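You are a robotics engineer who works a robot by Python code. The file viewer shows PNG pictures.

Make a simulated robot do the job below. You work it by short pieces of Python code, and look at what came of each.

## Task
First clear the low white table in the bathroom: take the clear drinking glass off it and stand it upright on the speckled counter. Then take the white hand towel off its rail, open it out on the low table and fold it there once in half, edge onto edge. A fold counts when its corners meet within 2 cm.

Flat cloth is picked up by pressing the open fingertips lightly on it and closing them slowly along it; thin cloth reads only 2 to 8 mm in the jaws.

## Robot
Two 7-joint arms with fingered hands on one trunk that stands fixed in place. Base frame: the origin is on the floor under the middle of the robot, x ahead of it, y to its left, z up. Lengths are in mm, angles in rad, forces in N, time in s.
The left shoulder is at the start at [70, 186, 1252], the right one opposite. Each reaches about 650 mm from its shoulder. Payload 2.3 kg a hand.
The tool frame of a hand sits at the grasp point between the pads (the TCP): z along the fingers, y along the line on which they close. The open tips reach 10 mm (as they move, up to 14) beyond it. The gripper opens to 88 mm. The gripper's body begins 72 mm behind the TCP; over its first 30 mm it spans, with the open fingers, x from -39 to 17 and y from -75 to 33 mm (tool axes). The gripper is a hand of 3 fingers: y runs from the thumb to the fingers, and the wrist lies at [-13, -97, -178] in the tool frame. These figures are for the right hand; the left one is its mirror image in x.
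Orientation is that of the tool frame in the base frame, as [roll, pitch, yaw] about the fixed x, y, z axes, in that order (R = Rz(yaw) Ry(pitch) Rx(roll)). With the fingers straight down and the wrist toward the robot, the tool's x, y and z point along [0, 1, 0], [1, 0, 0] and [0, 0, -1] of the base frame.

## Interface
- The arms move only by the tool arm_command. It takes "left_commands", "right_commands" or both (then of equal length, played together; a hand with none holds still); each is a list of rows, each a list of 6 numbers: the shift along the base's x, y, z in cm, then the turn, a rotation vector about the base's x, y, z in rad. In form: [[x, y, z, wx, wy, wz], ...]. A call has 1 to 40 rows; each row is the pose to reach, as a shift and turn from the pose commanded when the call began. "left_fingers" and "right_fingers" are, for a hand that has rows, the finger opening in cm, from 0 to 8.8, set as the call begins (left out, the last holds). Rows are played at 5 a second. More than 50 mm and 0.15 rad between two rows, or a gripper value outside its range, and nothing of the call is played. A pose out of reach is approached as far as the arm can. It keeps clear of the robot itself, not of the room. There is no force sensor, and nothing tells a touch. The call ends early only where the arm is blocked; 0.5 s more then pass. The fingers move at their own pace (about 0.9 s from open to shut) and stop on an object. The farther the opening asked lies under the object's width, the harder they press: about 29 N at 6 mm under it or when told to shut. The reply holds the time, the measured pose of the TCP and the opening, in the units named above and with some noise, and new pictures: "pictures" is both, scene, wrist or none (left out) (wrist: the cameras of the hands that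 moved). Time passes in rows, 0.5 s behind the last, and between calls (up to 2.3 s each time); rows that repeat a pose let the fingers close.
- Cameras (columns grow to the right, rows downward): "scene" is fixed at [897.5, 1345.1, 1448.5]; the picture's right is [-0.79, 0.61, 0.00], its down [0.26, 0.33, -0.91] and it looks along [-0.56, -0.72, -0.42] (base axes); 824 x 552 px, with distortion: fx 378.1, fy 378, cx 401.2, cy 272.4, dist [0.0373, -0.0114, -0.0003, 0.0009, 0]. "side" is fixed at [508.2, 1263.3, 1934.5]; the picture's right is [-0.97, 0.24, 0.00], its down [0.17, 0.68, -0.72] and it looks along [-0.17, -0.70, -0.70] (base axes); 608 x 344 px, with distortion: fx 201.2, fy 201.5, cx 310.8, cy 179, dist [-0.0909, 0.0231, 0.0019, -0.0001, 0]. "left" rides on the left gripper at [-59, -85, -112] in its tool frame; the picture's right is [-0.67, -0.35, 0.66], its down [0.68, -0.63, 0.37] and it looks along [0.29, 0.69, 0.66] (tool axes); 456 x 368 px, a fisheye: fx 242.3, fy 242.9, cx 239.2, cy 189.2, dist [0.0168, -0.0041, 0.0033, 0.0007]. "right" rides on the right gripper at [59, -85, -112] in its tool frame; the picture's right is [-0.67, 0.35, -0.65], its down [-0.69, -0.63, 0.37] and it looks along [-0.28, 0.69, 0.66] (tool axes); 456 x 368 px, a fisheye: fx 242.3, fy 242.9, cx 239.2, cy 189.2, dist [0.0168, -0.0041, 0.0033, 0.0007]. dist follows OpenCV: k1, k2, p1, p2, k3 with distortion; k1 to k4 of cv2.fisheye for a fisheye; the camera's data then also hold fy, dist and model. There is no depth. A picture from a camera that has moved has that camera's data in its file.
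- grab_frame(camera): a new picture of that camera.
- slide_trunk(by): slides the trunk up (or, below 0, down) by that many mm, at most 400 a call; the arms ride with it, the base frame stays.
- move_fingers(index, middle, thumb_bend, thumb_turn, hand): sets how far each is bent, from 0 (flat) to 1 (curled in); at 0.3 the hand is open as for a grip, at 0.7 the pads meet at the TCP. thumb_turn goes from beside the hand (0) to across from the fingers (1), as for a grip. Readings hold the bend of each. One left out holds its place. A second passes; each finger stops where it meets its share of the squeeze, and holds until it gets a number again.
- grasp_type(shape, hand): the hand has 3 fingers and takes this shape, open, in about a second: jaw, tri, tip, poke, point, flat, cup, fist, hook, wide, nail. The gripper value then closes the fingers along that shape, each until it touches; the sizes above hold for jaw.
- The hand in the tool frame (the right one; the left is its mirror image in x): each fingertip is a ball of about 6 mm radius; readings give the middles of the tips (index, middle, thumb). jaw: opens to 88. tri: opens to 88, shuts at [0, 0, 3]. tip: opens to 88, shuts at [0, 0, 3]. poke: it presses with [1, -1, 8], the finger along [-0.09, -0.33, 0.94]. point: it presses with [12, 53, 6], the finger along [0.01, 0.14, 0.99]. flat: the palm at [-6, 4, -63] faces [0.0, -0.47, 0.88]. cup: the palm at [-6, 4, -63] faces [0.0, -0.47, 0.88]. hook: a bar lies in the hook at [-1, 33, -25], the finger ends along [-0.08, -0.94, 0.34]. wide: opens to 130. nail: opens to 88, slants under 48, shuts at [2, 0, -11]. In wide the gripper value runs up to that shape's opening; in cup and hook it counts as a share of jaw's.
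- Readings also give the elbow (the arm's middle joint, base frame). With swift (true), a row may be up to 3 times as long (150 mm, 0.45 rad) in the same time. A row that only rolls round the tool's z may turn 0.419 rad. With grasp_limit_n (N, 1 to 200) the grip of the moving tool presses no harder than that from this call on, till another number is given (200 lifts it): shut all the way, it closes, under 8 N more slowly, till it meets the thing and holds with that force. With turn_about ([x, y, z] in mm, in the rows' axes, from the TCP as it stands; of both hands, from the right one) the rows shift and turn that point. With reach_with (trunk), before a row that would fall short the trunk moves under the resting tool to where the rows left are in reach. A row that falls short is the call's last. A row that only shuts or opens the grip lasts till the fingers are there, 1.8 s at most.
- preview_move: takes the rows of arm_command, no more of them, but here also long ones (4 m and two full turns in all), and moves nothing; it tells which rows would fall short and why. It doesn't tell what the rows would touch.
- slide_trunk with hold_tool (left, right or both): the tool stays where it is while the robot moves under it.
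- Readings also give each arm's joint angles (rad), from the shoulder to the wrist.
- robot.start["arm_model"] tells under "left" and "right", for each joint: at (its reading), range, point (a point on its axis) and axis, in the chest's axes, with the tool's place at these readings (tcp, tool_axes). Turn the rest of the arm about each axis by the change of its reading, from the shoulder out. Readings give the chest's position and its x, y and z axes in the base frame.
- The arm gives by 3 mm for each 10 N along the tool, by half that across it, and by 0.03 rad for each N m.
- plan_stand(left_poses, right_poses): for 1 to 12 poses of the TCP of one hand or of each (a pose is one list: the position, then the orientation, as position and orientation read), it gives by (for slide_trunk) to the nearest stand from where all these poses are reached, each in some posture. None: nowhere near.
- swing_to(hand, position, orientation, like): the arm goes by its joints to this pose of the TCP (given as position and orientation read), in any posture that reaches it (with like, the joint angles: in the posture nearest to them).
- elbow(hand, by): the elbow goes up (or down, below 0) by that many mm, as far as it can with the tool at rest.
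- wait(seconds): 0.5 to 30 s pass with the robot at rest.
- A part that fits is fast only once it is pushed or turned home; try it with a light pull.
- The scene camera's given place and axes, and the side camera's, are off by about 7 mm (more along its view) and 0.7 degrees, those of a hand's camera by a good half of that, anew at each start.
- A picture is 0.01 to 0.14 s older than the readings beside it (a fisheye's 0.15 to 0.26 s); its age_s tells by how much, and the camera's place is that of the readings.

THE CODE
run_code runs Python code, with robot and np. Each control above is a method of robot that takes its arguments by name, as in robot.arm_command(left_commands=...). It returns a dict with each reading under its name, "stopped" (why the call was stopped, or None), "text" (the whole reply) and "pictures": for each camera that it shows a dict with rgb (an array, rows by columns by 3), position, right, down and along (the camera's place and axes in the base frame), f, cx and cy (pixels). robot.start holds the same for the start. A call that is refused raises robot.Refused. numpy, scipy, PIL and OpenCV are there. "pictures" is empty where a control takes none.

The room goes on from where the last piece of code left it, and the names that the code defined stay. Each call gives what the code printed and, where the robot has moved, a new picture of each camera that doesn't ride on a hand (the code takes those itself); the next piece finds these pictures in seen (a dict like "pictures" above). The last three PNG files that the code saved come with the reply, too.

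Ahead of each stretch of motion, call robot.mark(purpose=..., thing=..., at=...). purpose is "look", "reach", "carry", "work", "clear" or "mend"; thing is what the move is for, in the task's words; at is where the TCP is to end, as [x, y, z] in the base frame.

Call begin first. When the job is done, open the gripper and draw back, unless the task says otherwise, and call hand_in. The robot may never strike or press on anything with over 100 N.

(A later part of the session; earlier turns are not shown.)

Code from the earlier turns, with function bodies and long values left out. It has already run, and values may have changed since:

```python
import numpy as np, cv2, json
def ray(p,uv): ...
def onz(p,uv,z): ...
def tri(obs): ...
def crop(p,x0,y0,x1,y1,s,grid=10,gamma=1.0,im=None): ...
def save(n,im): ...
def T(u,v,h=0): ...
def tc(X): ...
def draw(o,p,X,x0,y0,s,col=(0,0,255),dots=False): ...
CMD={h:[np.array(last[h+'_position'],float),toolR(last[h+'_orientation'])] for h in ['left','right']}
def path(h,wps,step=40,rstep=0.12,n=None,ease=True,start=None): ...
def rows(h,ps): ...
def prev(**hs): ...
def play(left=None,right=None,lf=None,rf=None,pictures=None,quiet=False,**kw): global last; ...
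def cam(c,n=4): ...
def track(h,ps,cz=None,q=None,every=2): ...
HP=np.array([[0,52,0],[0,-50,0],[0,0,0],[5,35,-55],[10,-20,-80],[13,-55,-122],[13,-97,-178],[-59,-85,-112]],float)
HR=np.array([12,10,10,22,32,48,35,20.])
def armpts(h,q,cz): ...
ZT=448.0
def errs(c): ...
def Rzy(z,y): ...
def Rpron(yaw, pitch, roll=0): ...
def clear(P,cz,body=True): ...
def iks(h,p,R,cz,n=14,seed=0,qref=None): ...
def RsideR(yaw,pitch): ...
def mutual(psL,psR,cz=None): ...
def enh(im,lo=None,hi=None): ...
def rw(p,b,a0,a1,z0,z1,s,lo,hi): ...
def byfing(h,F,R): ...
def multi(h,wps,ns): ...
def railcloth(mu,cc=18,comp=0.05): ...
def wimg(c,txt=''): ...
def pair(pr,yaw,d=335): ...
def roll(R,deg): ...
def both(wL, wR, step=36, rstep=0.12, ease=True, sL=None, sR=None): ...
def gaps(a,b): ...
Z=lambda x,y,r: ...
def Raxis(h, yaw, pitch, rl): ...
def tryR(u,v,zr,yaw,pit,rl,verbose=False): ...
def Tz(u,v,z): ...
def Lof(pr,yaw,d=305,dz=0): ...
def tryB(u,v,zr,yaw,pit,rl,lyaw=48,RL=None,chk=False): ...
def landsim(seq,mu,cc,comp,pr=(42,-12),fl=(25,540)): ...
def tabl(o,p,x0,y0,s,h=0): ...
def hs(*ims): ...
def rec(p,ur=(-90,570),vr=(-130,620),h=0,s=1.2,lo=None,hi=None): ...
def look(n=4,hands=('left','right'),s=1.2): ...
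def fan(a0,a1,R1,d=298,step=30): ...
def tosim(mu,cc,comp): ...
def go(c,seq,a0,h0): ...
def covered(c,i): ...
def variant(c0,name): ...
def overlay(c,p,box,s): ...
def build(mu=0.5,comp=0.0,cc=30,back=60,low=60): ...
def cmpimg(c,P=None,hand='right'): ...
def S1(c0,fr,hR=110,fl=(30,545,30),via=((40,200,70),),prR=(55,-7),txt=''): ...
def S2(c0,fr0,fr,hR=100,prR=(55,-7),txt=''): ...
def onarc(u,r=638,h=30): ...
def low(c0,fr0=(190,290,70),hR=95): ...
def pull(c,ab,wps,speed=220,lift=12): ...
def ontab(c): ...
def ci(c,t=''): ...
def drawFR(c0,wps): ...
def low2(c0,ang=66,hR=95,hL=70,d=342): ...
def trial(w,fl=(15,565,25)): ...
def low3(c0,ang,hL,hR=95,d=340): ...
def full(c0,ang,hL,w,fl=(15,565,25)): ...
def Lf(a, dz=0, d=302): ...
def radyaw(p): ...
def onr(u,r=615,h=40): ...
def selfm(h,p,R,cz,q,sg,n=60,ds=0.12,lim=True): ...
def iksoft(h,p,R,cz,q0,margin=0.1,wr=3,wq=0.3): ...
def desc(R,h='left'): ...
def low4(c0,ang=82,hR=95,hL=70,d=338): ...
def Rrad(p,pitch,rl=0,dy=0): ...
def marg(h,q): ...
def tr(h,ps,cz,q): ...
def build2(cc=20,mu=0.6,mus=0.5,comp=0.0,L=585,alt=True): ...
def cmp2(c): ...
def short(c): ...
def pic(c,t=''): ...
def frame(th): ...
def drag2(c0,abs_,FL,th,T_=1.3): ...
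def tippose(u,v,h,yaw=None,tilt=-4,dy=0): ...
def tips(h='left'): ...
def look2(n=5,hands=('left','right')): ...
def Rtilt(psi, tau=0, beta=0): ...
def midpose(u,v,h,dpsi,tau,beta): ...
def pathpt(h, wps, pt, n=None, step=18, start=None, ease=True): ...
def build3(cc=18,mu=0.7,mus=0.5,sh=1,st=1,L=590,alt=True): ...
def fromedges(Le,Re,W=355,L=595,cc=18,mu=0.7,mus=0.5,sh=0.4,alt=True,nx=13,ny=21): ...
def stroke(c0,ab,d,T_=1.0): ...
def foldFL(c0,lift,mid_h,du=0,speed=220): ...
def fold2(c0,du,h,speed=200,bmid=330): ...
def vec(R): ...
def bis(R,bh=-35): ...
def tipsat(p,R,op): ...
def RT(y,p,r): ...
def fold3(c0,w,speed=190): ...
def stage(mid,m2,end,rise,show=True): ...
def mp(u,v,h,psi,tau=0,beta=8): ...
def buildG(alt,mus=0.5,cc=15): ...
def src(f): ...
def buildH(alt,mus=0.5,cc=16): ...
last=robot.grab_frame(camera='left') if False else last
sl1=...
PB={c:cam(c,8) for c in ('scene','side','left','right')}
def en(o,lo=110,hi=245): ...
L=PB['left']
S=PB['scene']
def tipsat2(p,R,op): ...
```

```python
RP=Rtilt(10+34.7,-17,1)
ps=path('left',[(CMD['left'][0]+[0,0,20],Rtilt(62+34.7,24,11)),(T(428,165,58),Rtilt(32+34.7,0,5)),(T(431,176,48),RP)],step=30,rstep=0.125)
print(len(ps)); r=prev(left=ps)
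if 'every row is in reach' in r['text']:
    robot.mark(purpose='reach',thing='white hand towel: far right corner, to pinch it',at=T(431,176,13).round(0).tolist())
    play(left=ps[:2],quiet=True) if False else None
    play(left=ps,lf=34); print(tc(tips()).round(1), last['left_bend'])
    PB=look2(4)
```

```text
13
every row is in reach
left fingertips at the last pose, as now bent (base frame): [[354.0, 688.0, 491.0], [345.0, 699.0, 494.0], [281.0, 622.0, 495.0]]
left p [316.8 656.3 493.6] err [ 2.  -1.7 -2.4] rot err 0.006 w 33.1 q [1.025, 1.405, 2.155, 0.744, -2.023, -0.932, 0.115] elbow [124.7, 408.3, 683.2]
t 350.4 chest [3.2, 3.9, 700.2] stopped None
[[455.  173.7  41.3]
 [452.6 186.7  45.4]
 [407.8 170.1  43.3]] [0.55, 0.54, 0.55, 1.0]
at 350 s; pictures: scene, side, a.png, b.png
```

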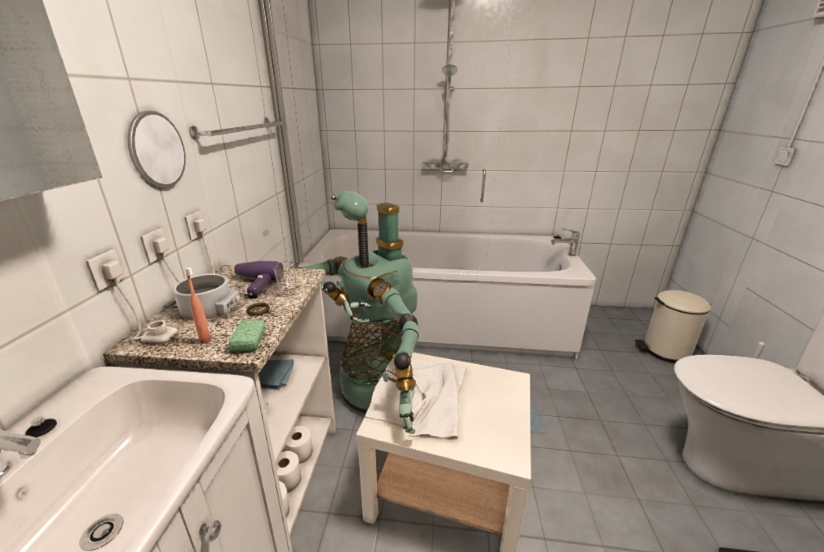

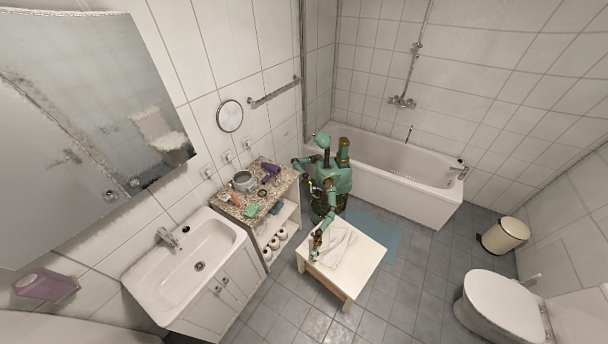

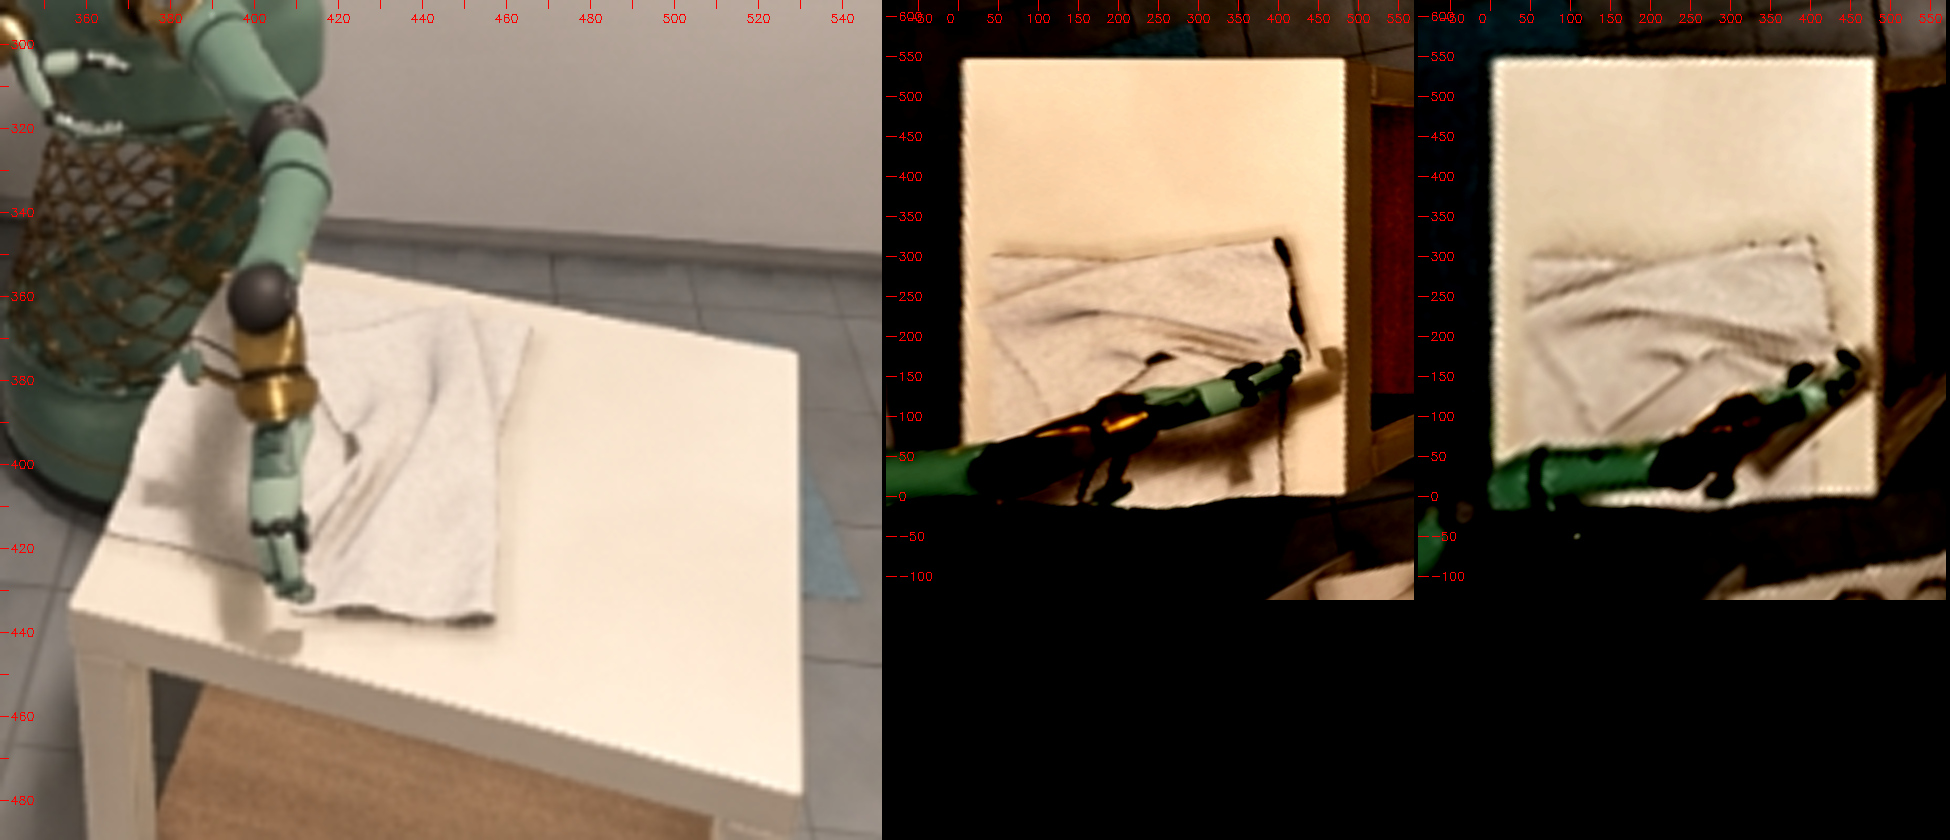

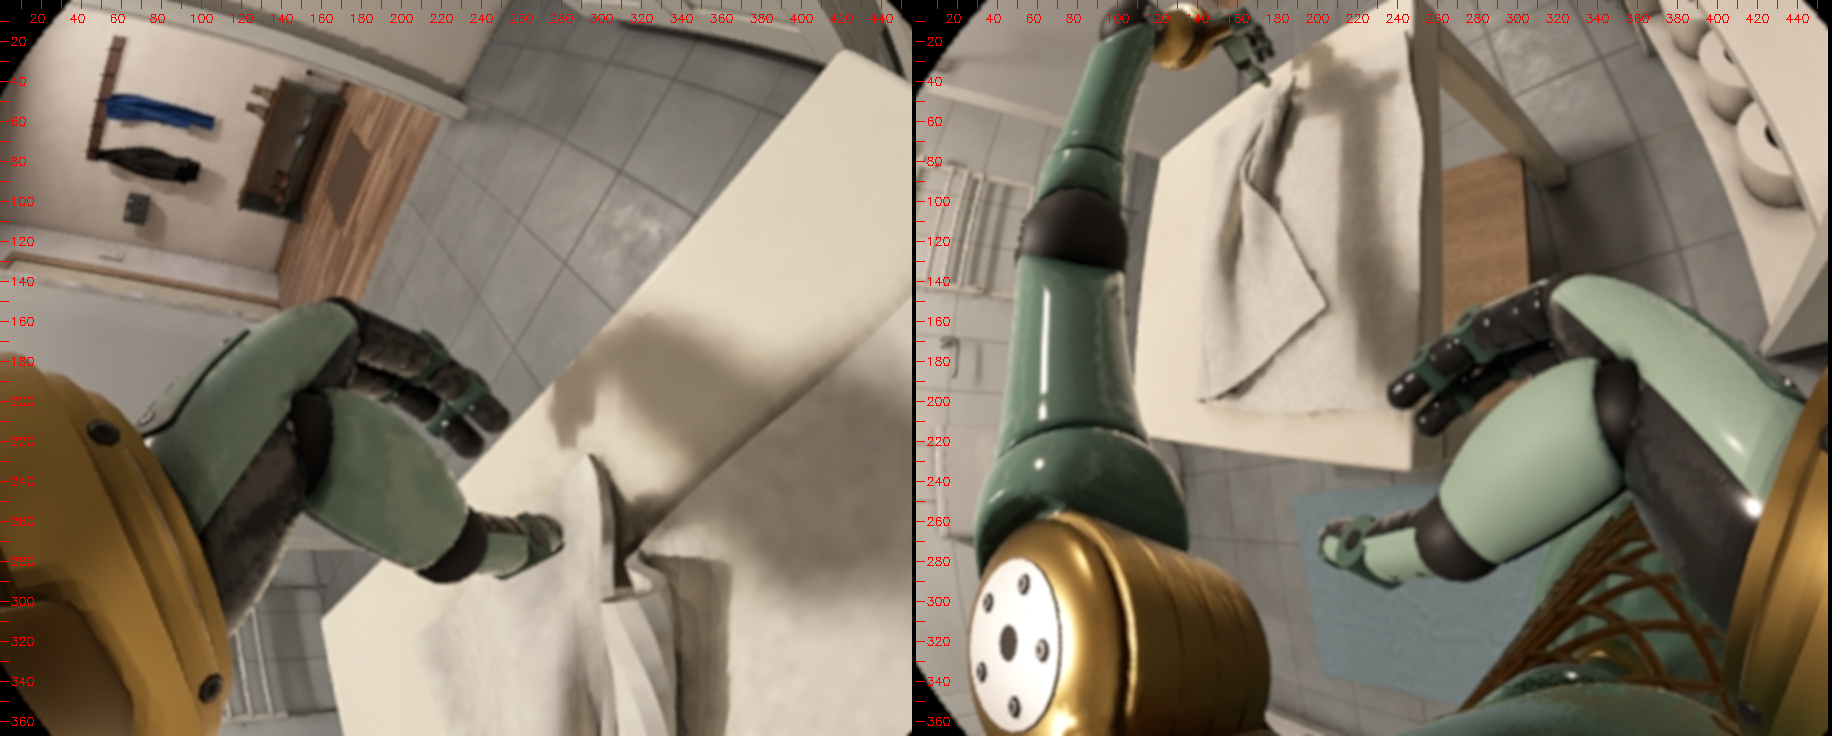

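```python
L=PB['left']; S=PB['scene']; x0,y0,s=230,200,6
o=enh(crop(L,x0,y0,400,368,s),70,240); o2=o.copy()
for v in (150,170,190,210): draw(o2,L,np.array([T(u,v,5) for u in range(360,461,20)]),x0,y0,s,dots=True)
draw(o2,L,T(440,170,5)[None],x0,y0,s,col=(255,0,0),dots=True)
save('a.png',hs(o[:, :950],o2[:, :950]))
X,res=tri([(S,(407.5,435.3)),(L,(294,226))]); print(tc(X),res, tc(onz(L,(294,226),ZT+4)))
for uv in [(283,241),(268,262),(303,245),(306,270),(307,297),(318,299),(316,283),(322,277),(340,257),(380,215)]: print(uv,tc(onz(L,uv,ZT+6)).round(0))
save('b.png',enh(crop(S,390,390,470,450,16),110,245))
```

```text
[440.6 169.    6.9] [array([ 0.6, -0.3]), array([ 1.4, -2.6])] [441.3 173.3   4. ]
(283, 241) [437. 188.   6.]
(268, 262) [430. 212.   6.]
(303, 245) [424. 172.   6.]
(306, 270) [407. 178.   6.]
(307, 297) [389. 187.   6.]
(318, 299) [384. 179.   6.]
(316, 283) [394. 175.   6.]
(322, 277) [396. 168.   6.]
(340, 257) [401. 149.   6.]
(380, 215) [407. 112.   6.]
at 350 s; pictures: a.png, b.png
```

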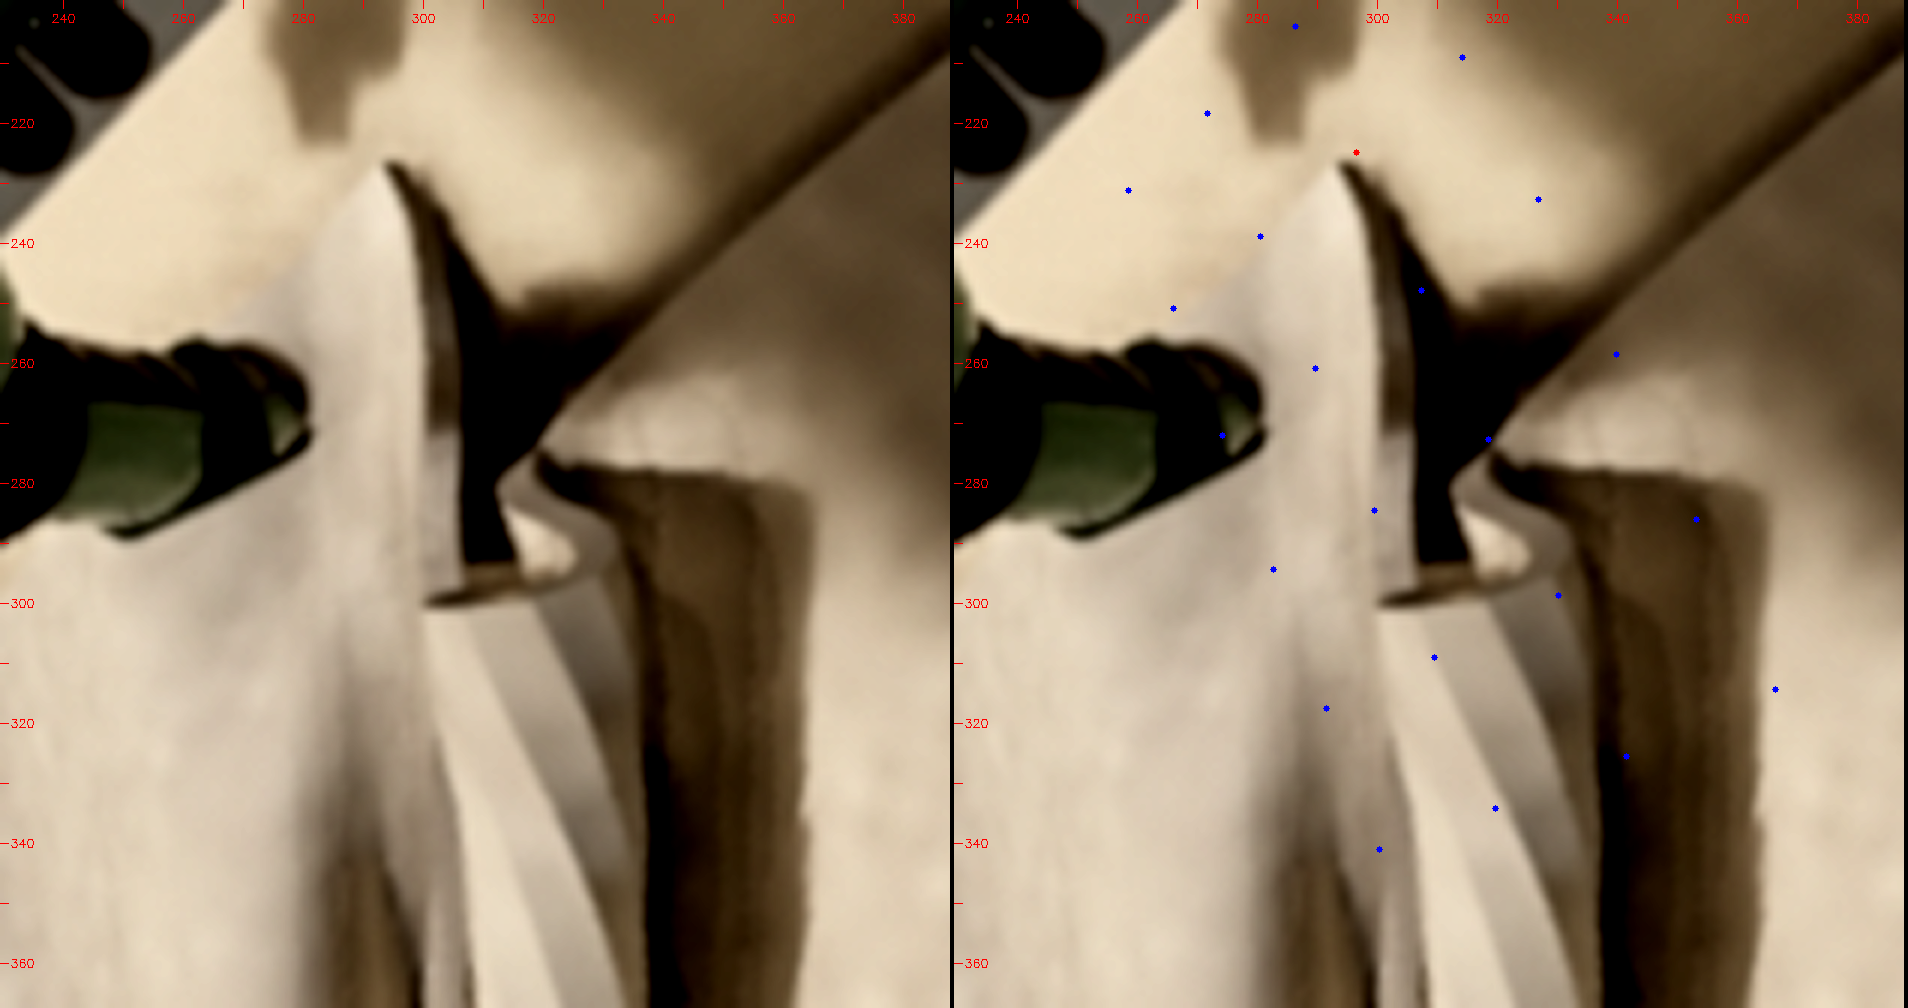

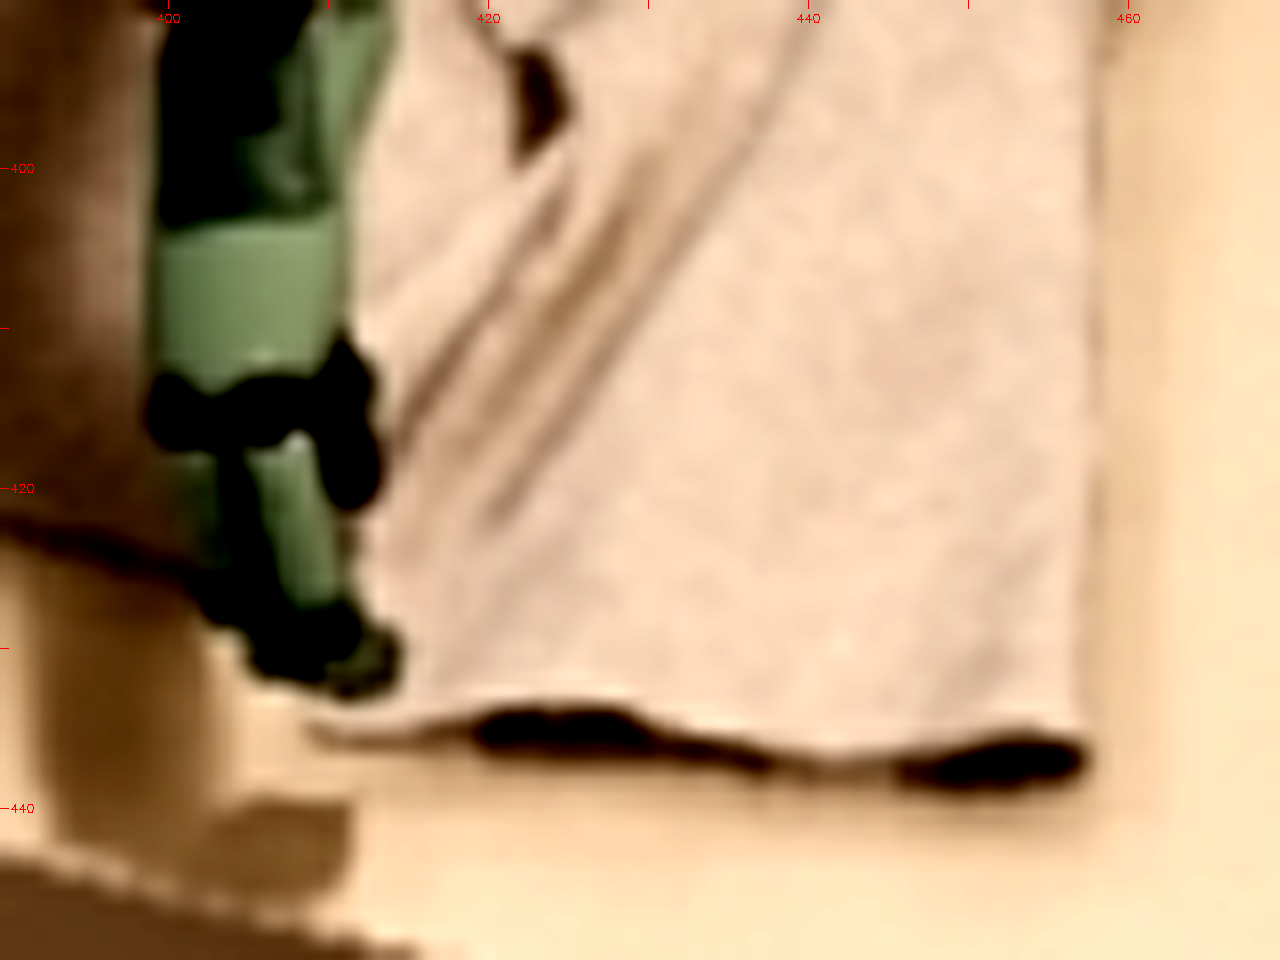

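```python
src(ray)
def onu(p,uv,u):
    o=np.array(p['position']); d=onz(p,uv,ZT)-o; a=tc(o); b=tc(o+d); t=(u-a[0])/(b[0]-a[0]); return (a+(b-a)*t).round(0)
for U in (398,392):
    print(U,[onu(L,uv,U)[1:].tolist() for uv in [(340,257),(322,273),(312,280),(314,285),(322,288),(327,293),(320,298),(308,299),(300,300)]])
print(tc(L['position']))
R_=PB['right']; save('a.png',hs(enh(crop(R_,140,20,215,130,9),100,235),enh(crop(L,250,240,400,368,7),90,235)))
```

```text
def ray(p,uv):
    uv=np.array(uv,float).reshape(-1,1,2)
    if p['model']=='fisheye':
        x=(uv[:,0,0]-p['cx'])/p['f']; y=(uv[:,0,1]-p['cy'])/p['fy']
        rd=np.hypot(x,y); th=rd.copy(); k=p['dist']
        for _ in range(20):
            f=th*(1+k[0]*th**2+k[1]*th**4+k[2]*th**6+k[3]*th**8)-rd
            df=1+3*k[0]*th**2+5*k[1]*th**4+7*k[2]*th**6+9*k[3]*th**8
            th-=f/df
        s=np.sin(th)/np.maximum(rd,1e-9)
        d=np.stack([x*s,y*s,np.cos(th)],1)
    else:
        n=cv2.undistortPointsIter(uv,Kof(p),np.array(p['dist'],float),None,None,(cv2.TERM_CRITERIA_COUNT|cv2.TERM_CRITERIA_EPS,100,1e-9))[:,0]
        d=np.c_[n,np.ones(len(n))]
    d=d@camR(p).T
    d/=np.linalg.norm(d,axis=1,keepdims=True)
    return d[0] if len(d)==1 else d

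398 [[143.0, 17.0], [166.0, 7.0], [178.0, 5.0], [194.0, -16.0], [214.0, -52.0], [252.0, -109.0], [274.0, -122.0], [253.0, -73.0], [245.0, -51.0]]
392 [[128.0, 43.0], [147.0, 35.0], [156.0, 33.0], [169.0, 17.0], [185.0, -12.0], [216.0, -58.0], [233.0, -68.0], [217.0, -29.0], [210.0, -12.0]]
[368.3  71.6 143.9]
at 350 s; pictures: a.png
```

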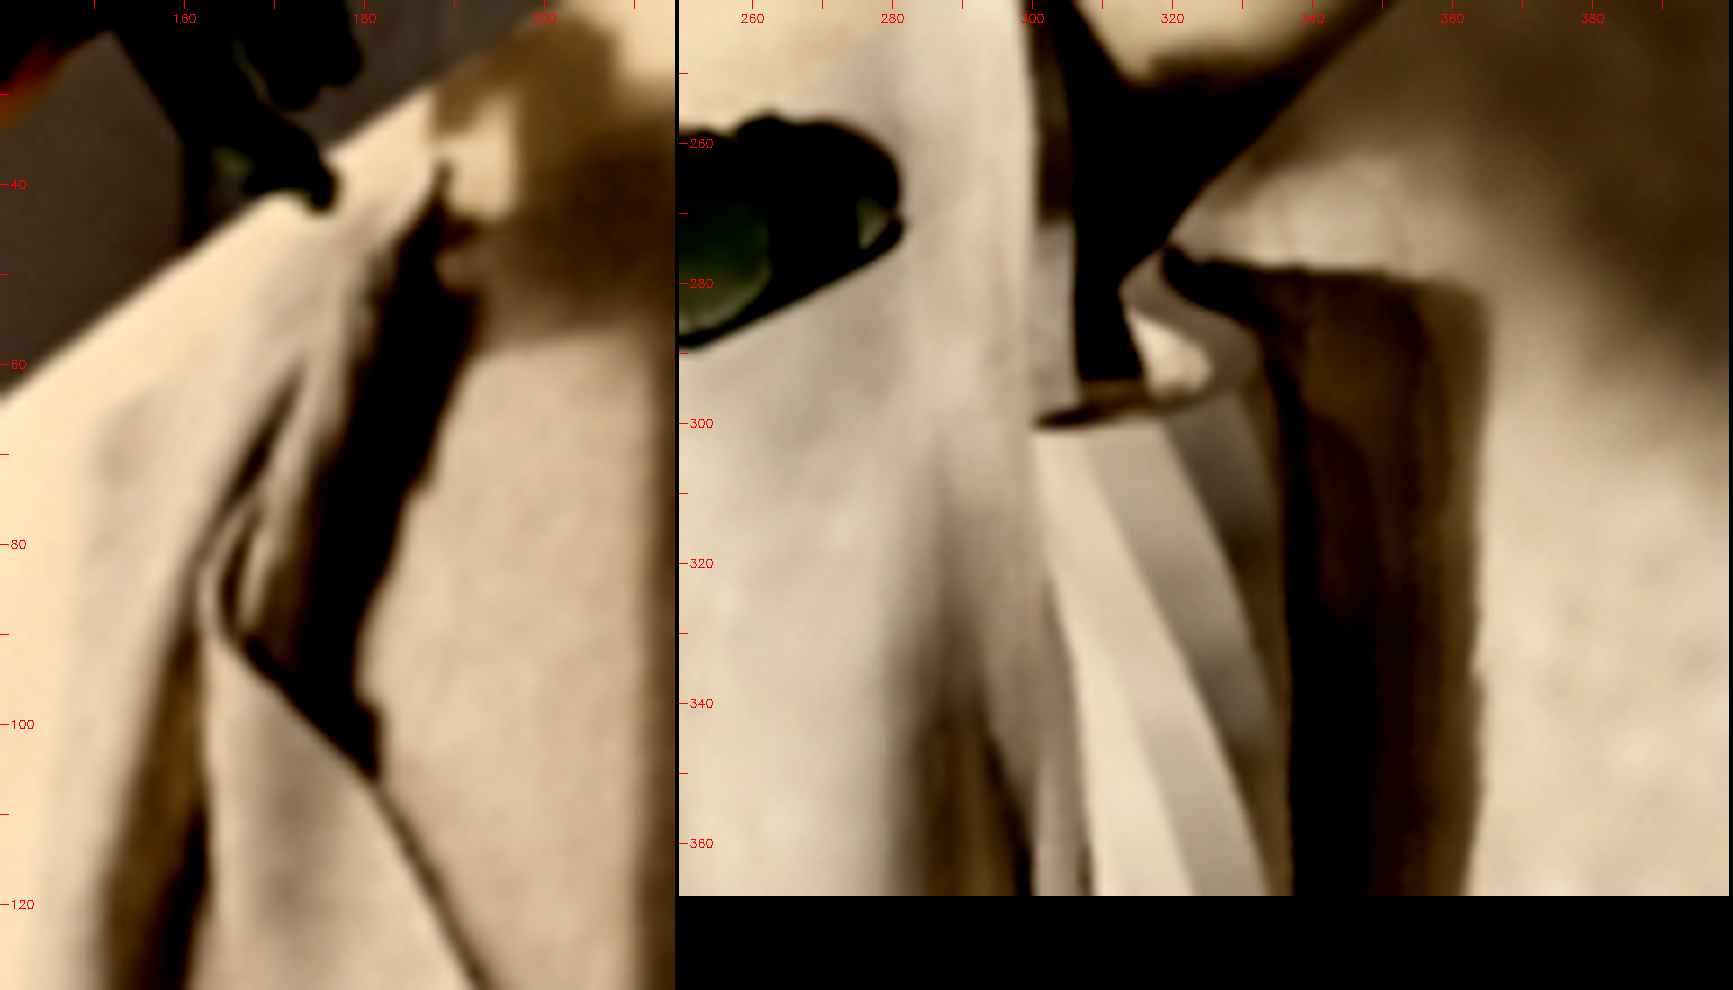

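```python
IX=np.array(last['left_fingertips'][0]); print(last['left_fingertips'])
def ip(u,v,h,psi,tau,beta):
    R=Rtilt(psi+34.7,tau,beta); return (T(u,v,h)-R@IX,R)
cz=last['chest position'][2]
for psi,tau,beta in [(-8,-40,5),(-12,-45,4),(-2,-38,3)]:
    a=path('left',[ip(400,235,62,psi/2,(tau-17)/2,3),ip(358,278,45,psi,tau,beta),ip(358,278,16,psi,tau,beta)],step=25)
    b=pathpt('left',[ip(356,345,16,psi+6,tau,beta)],IX,step=14,start=a[-1])
    print((psi,tau,beta),len(a),len(b),tipsat2(*a[-1],33)); q=track('left',a+b,every=5); X,r_,_,_=armpts('left',q,cz); print(' lowest',(X[:,2]-ZT-r_).round(0))
    r=robot.preview_move(left_commands=rows('left',a+b)); print(' ',r['text'][:100])
print(HP,HR)
```

```text
[[-4.7, 23.1, 2.7], [9.2, 22.9, 2.6], [-0.1, -24.0, 2.8]]
(-8, -40, 5) 9 7 [[357.9, 278.3, 15.2], [360.1, 288.8, 24.2], [312.3, 288.6, 22.5]]
1 [305. 661. 501.] [1.02, 1.42, 2.15, 0.73, -2.0, -0.93, 0.05] e 0 0.00 elb [122. 410. 684.] wr [266. 565. 676.] d 427
6 [191. 689. 510.] [0.77, 1.9, 1.77, 1.17, -1.72, -0.48, -0.09] e 0 0.00 elb [ 37. 410. 742.] wr [159. 567. 668.] d 392
11 [165. 706. 471.] [0.7, 1.82, 1.59, 1.07, -1.85, -0.28, 0.1] e 0 0.00 elb [ 48. 413. 727.] wr [141. 574. 623.] d 402
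16 [137. 744. 471.] [0.92, 1.64, 1.33, 0.59, -0.96, -0.32, -0.77] e 0 0.00 elb [ 72. 416. 692.] wr [123. 610. 623.] d 434
 lowest [  7.  17.  13.  43.  60.  81. 141.  58. 204. 175.]
  every row is in reach
left fingertips at the last pose, as now bent (base frame): [[159.0, 753.0, 46
(-12, -45, 4) 9 7 [[357.9, 278.4, 15.2], [360.7, 287.9, 25.1], [313.0, 291.5, 22.0]]
1 [304. 661. 501.] [1.01, 1.43, 2.15, 0.74, -2.0, -0.92, 0.05] e 0 0.00 elb [121. 410. 684.] wr [266. 564. 675.] d 427
6 [189. 690. 509.] [0.74, 1.93, 1.72, 1.25, -1.91, -0.39, 0.06] e 0 0.00 elb [ 32. 408. 747.] wr [153. 559. 659.] d 384
11 [165. 707. 471.] [0.86, 1.85, 1.44, 1.16, -2.35, -0.25, 0.47] e 0 0.00 elb [ 37. 412. 725.] wr [133. 564. 612.] d 394
16 [136. 745. 471.] [0.75, 1.7, 1.39, 0.76, -1.14, -0.14, -0.58] e 0 0.00 elb [ 62. 416. 703.] wr [116. 600. 612.] d 426
 lowest [  7.  16.  13.  41.  56.  74. 129.  46. 215. 174.]
  every row is in reach
left fingertips at the last pose, as now bent (base frame): [[159.0, 753.0, 46
(-2, -38, 3) 9 7 [[357.9, 278.3, 15.2], [358.7, 289.3, 23.8], [311.3, 283.8, 20.7]]
1 [305. 661. 501.] [1.02, 1.42, 2.15, 0.73, -2.0, -0.93, 0.05] e 0 0.00 elb [122. 409. 684.] wr [267. 565. 676.] d 427
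6 [192. 687. 509.] [0.77, 1.89, 1.8, 1.17, -1.8, -0.54, 0.06] e 0 0.00 elb [ 39. 410. 740.] wr [166. 565. 669.] d 392
11 [166. 704. 470.] [0.71, 1.81, 1.61, 1.09, -1.97, -0.35, 0.3] e 0 0.00 elb [ 50. 414. 726.] wr [149. 571. 623.] d 401
16 [138. 742. 470.] [0.8, 1.64, 1.46, 0.61, -1.19, -0.34, -0.44] e 0 0.00 elb [ 74. 416. 693.] wr [131. 608. 623.] d 434
 lowest [  8.  15.  12.  45.  60.  81. 140.  59. 205. 175.]
  every row is in reach
left fingertips at the last pose, as now bent (base frame): [[159.0, 753.0, 46
[[   0.   52.    0.]
 [   0.  -50.    0.]
 [   0.    0.    0.]
 [   5.   35.  -55.]
 [  10.  -20.  -80.]
 [  13.  -55. -122.]
 [  13.  -97. -178.]
 [ -59.  -85. -112.]] [12. 10. 10. 22. 32. 48. 35. 20.]
at 350 s; pictures: scene, side
```

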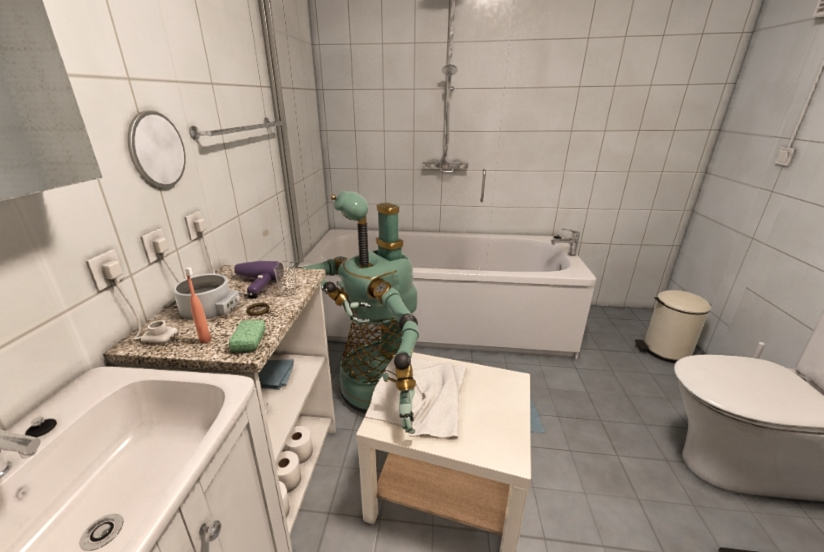

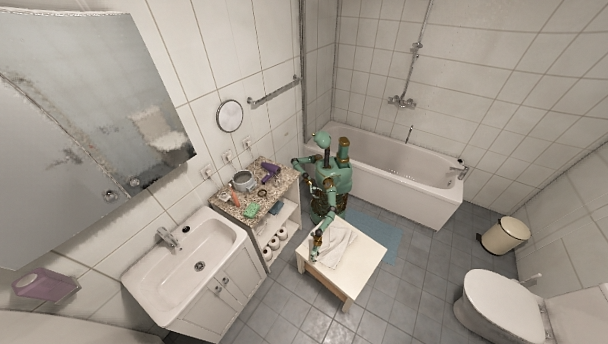

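```python
psi,tau,beta=-12,-45,4
a=path('left',[ip(402,232,62,psi/2,-32,3),ip(360,276,48,psi,tau,beta),ip(360,278,17.5,psi,tau,beta)],step=24)
robot.mark(purpose='mend',thing='white hand towel: smooth the wave out of the lower layer',at=a[-1][0].round(0).tolist())
play(left=a); print(tc(tips()).round(1), last['left_bend'],last['left_fingertips'])
PB=look2(1)
```

```text
left p [178.3 692.5 471.7] err [ 1.4 -1.5 -0.6] rot err 0.008 w 33.1 q [1.016, 1.899, 1.403, 1.286, -2.447, -0.342, 0.464] elbow [22.3, 412.0, 726.7]
t 353.3 chest [0.4, 1.4, 701.7] stopped None
[[360.2 275.8  16.9]
 [362.8 285.3  26.8]
 [315.2 289.   23.2]] [0.55, 0.54, 0.55, 1.0] [[-4.7, 23.1, 2.7], [9.2, 22.9, 2.6], [-0.1, -24.0, 2.8]]
at 353 s; pictures: scene, side, a.png, b.png
```

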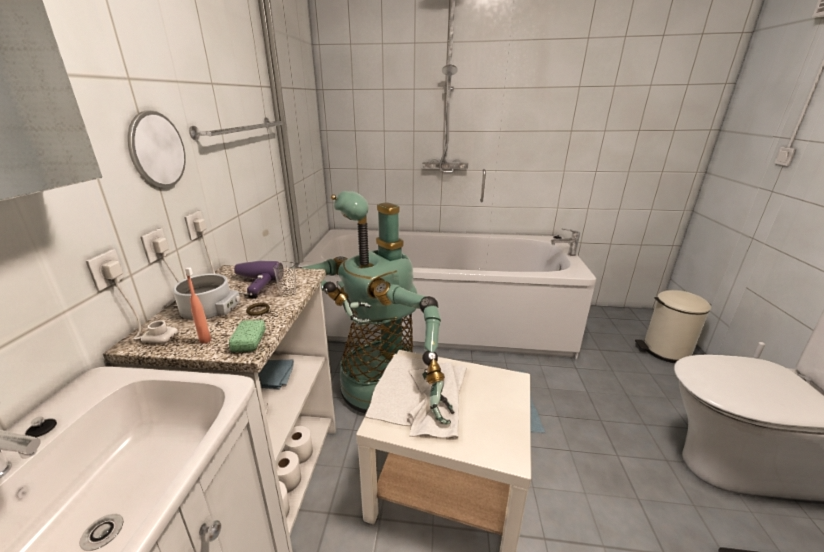

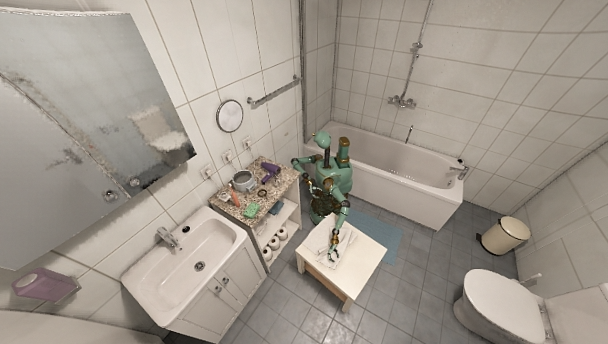

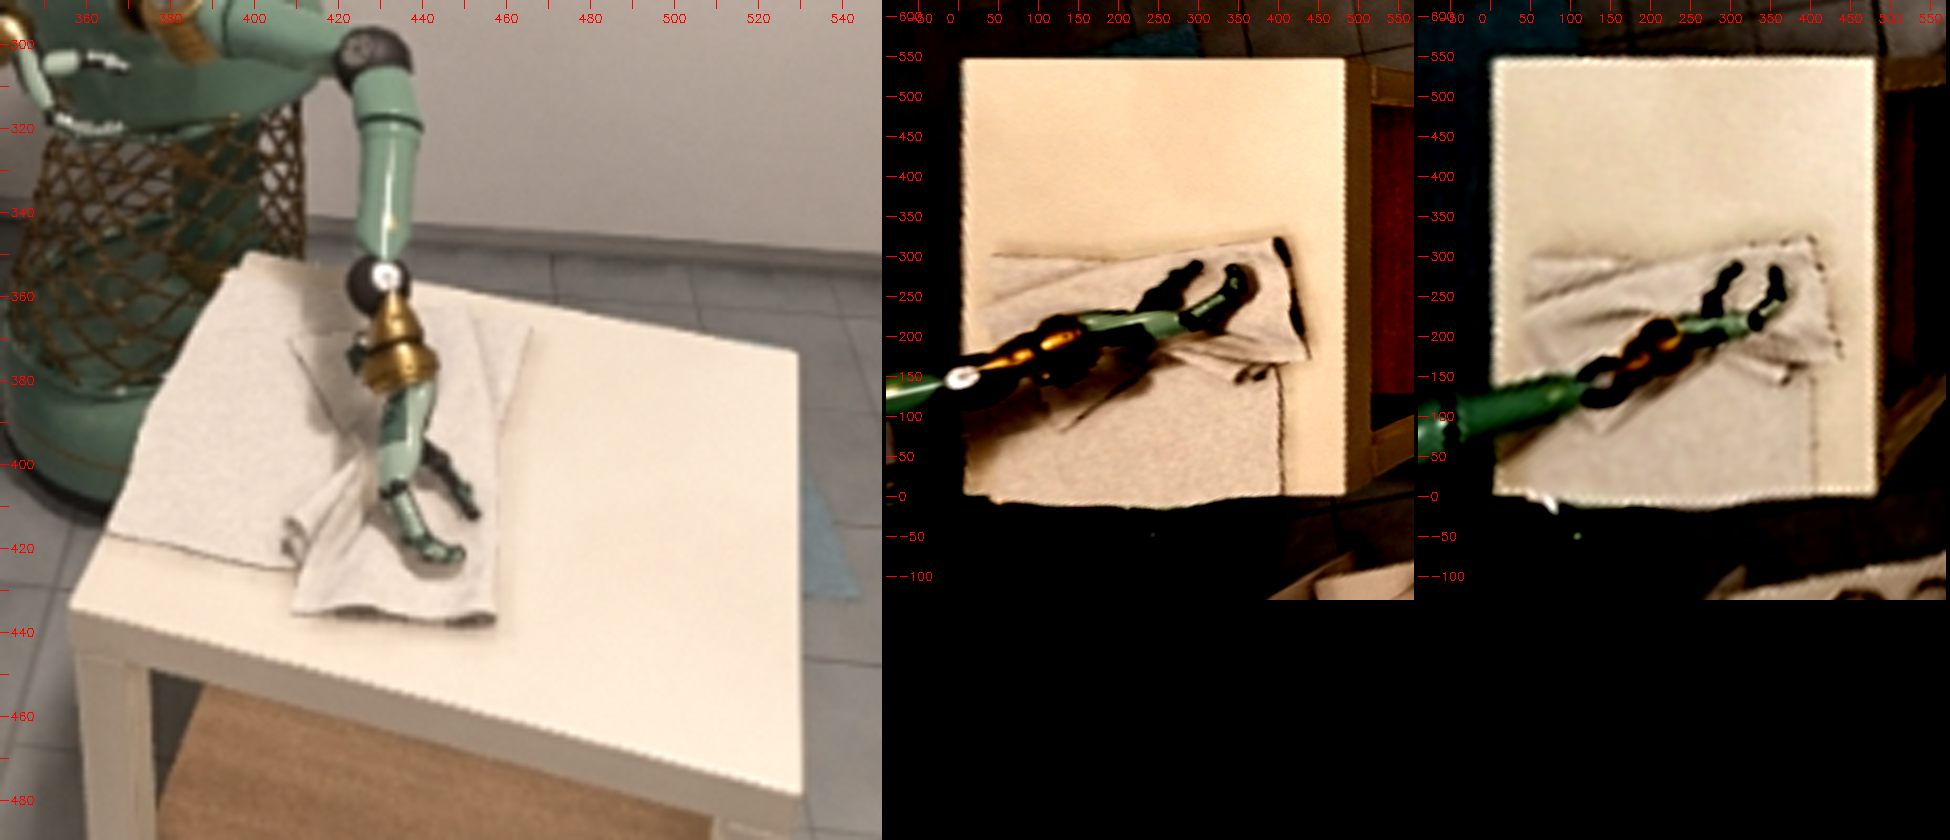

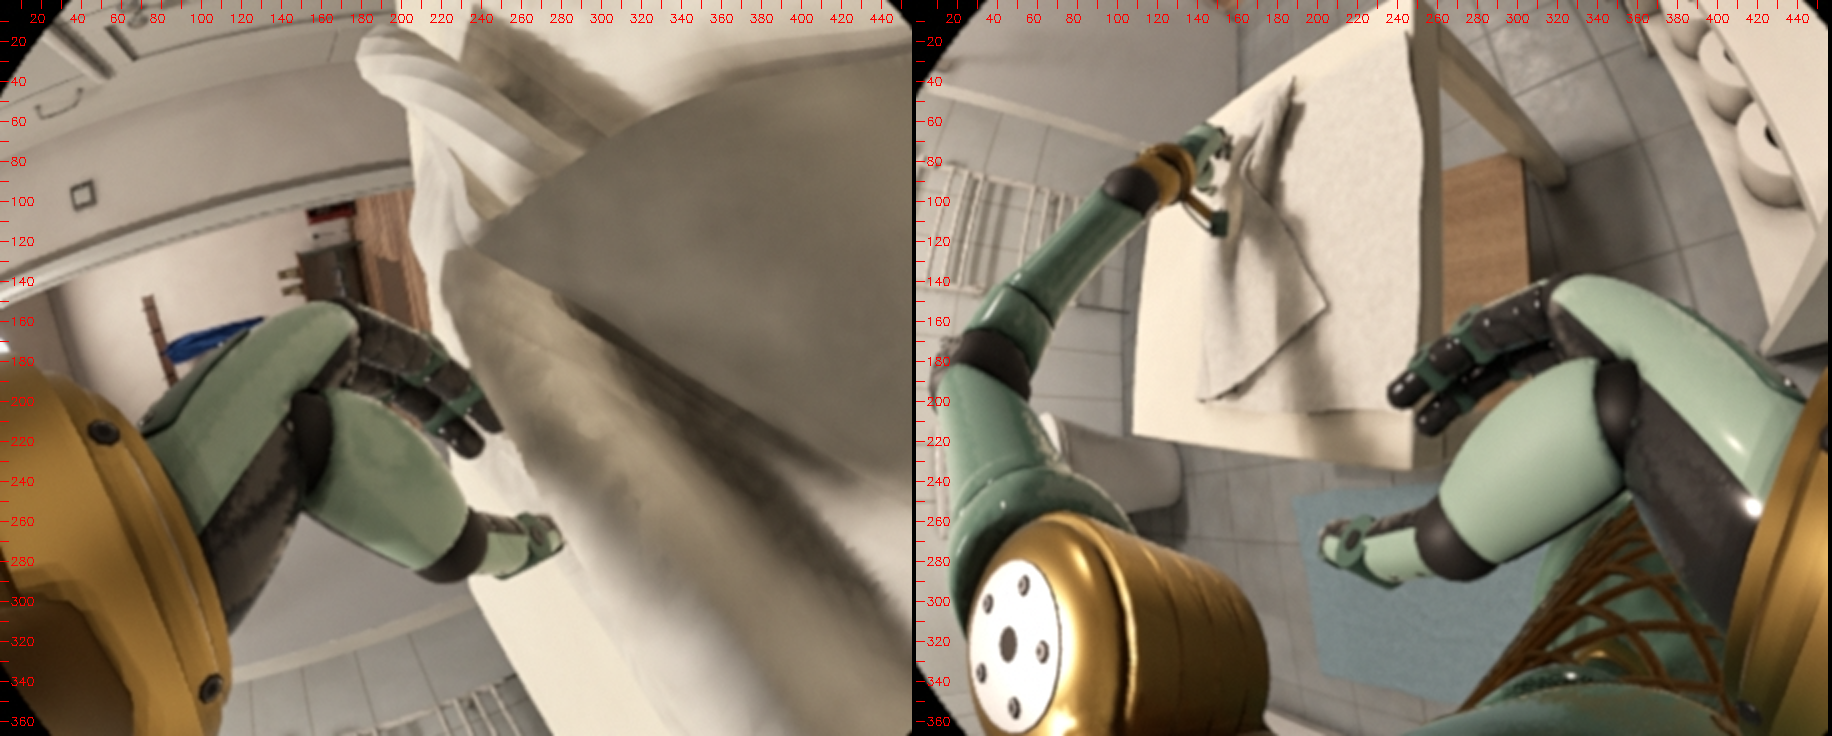

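```python
d0=[ip(360,278,14,psi,tau,beta),ip(360,278,12.5,psi,tau,beta)]
b=pathpt('left',[ip(356,348,12.5,psi+8,tau,beta)],IX,step=13,start=d0[-1])
r=prev(left=d0+b)
if 'every row is in reach' in r['text']:
    robot.mark(purpose='mend',thing='white hand towel: smooth the wave out of the lower layer',at=b[-1][0].round(0).tolist())
    play(left=d0+b); print(tc(tips()).round(1), last['left_bend'],last['left_fingertips'])
    PB=look2(1)
```

```text
every row is in reach
left fingertips at the last pose, as now bent (base frame): [[157.0, 755.0, 459.0], [152.0, 764.0, 469.0], [115.0, 735.0, 466.0]]
left p [137.3 745.8 467.9] err [ 2.3 -0.6  0.6] rot err 0.012 w 32.7 q [0.834, 1.693, 1.33, 0.752, -1.354, -0.147, -0.367] elbow [62.4, 419.0, 703.0]
t 355.6 chest [1.9, 1.7, 701.2] stopped None
[[357.6 346.1  13.3]
 [358.7 355.8  23.2]
 [311.1 352.9  19.3]] [0.55, 0.54, 0.56, 1.0] [[-4.7, 23.1, 2.7], [9.2, 22.9, 2.6], [-0.1, -24.0, 2.8]]
at 356 s; pictures: scene, side, a.png, b.png
```

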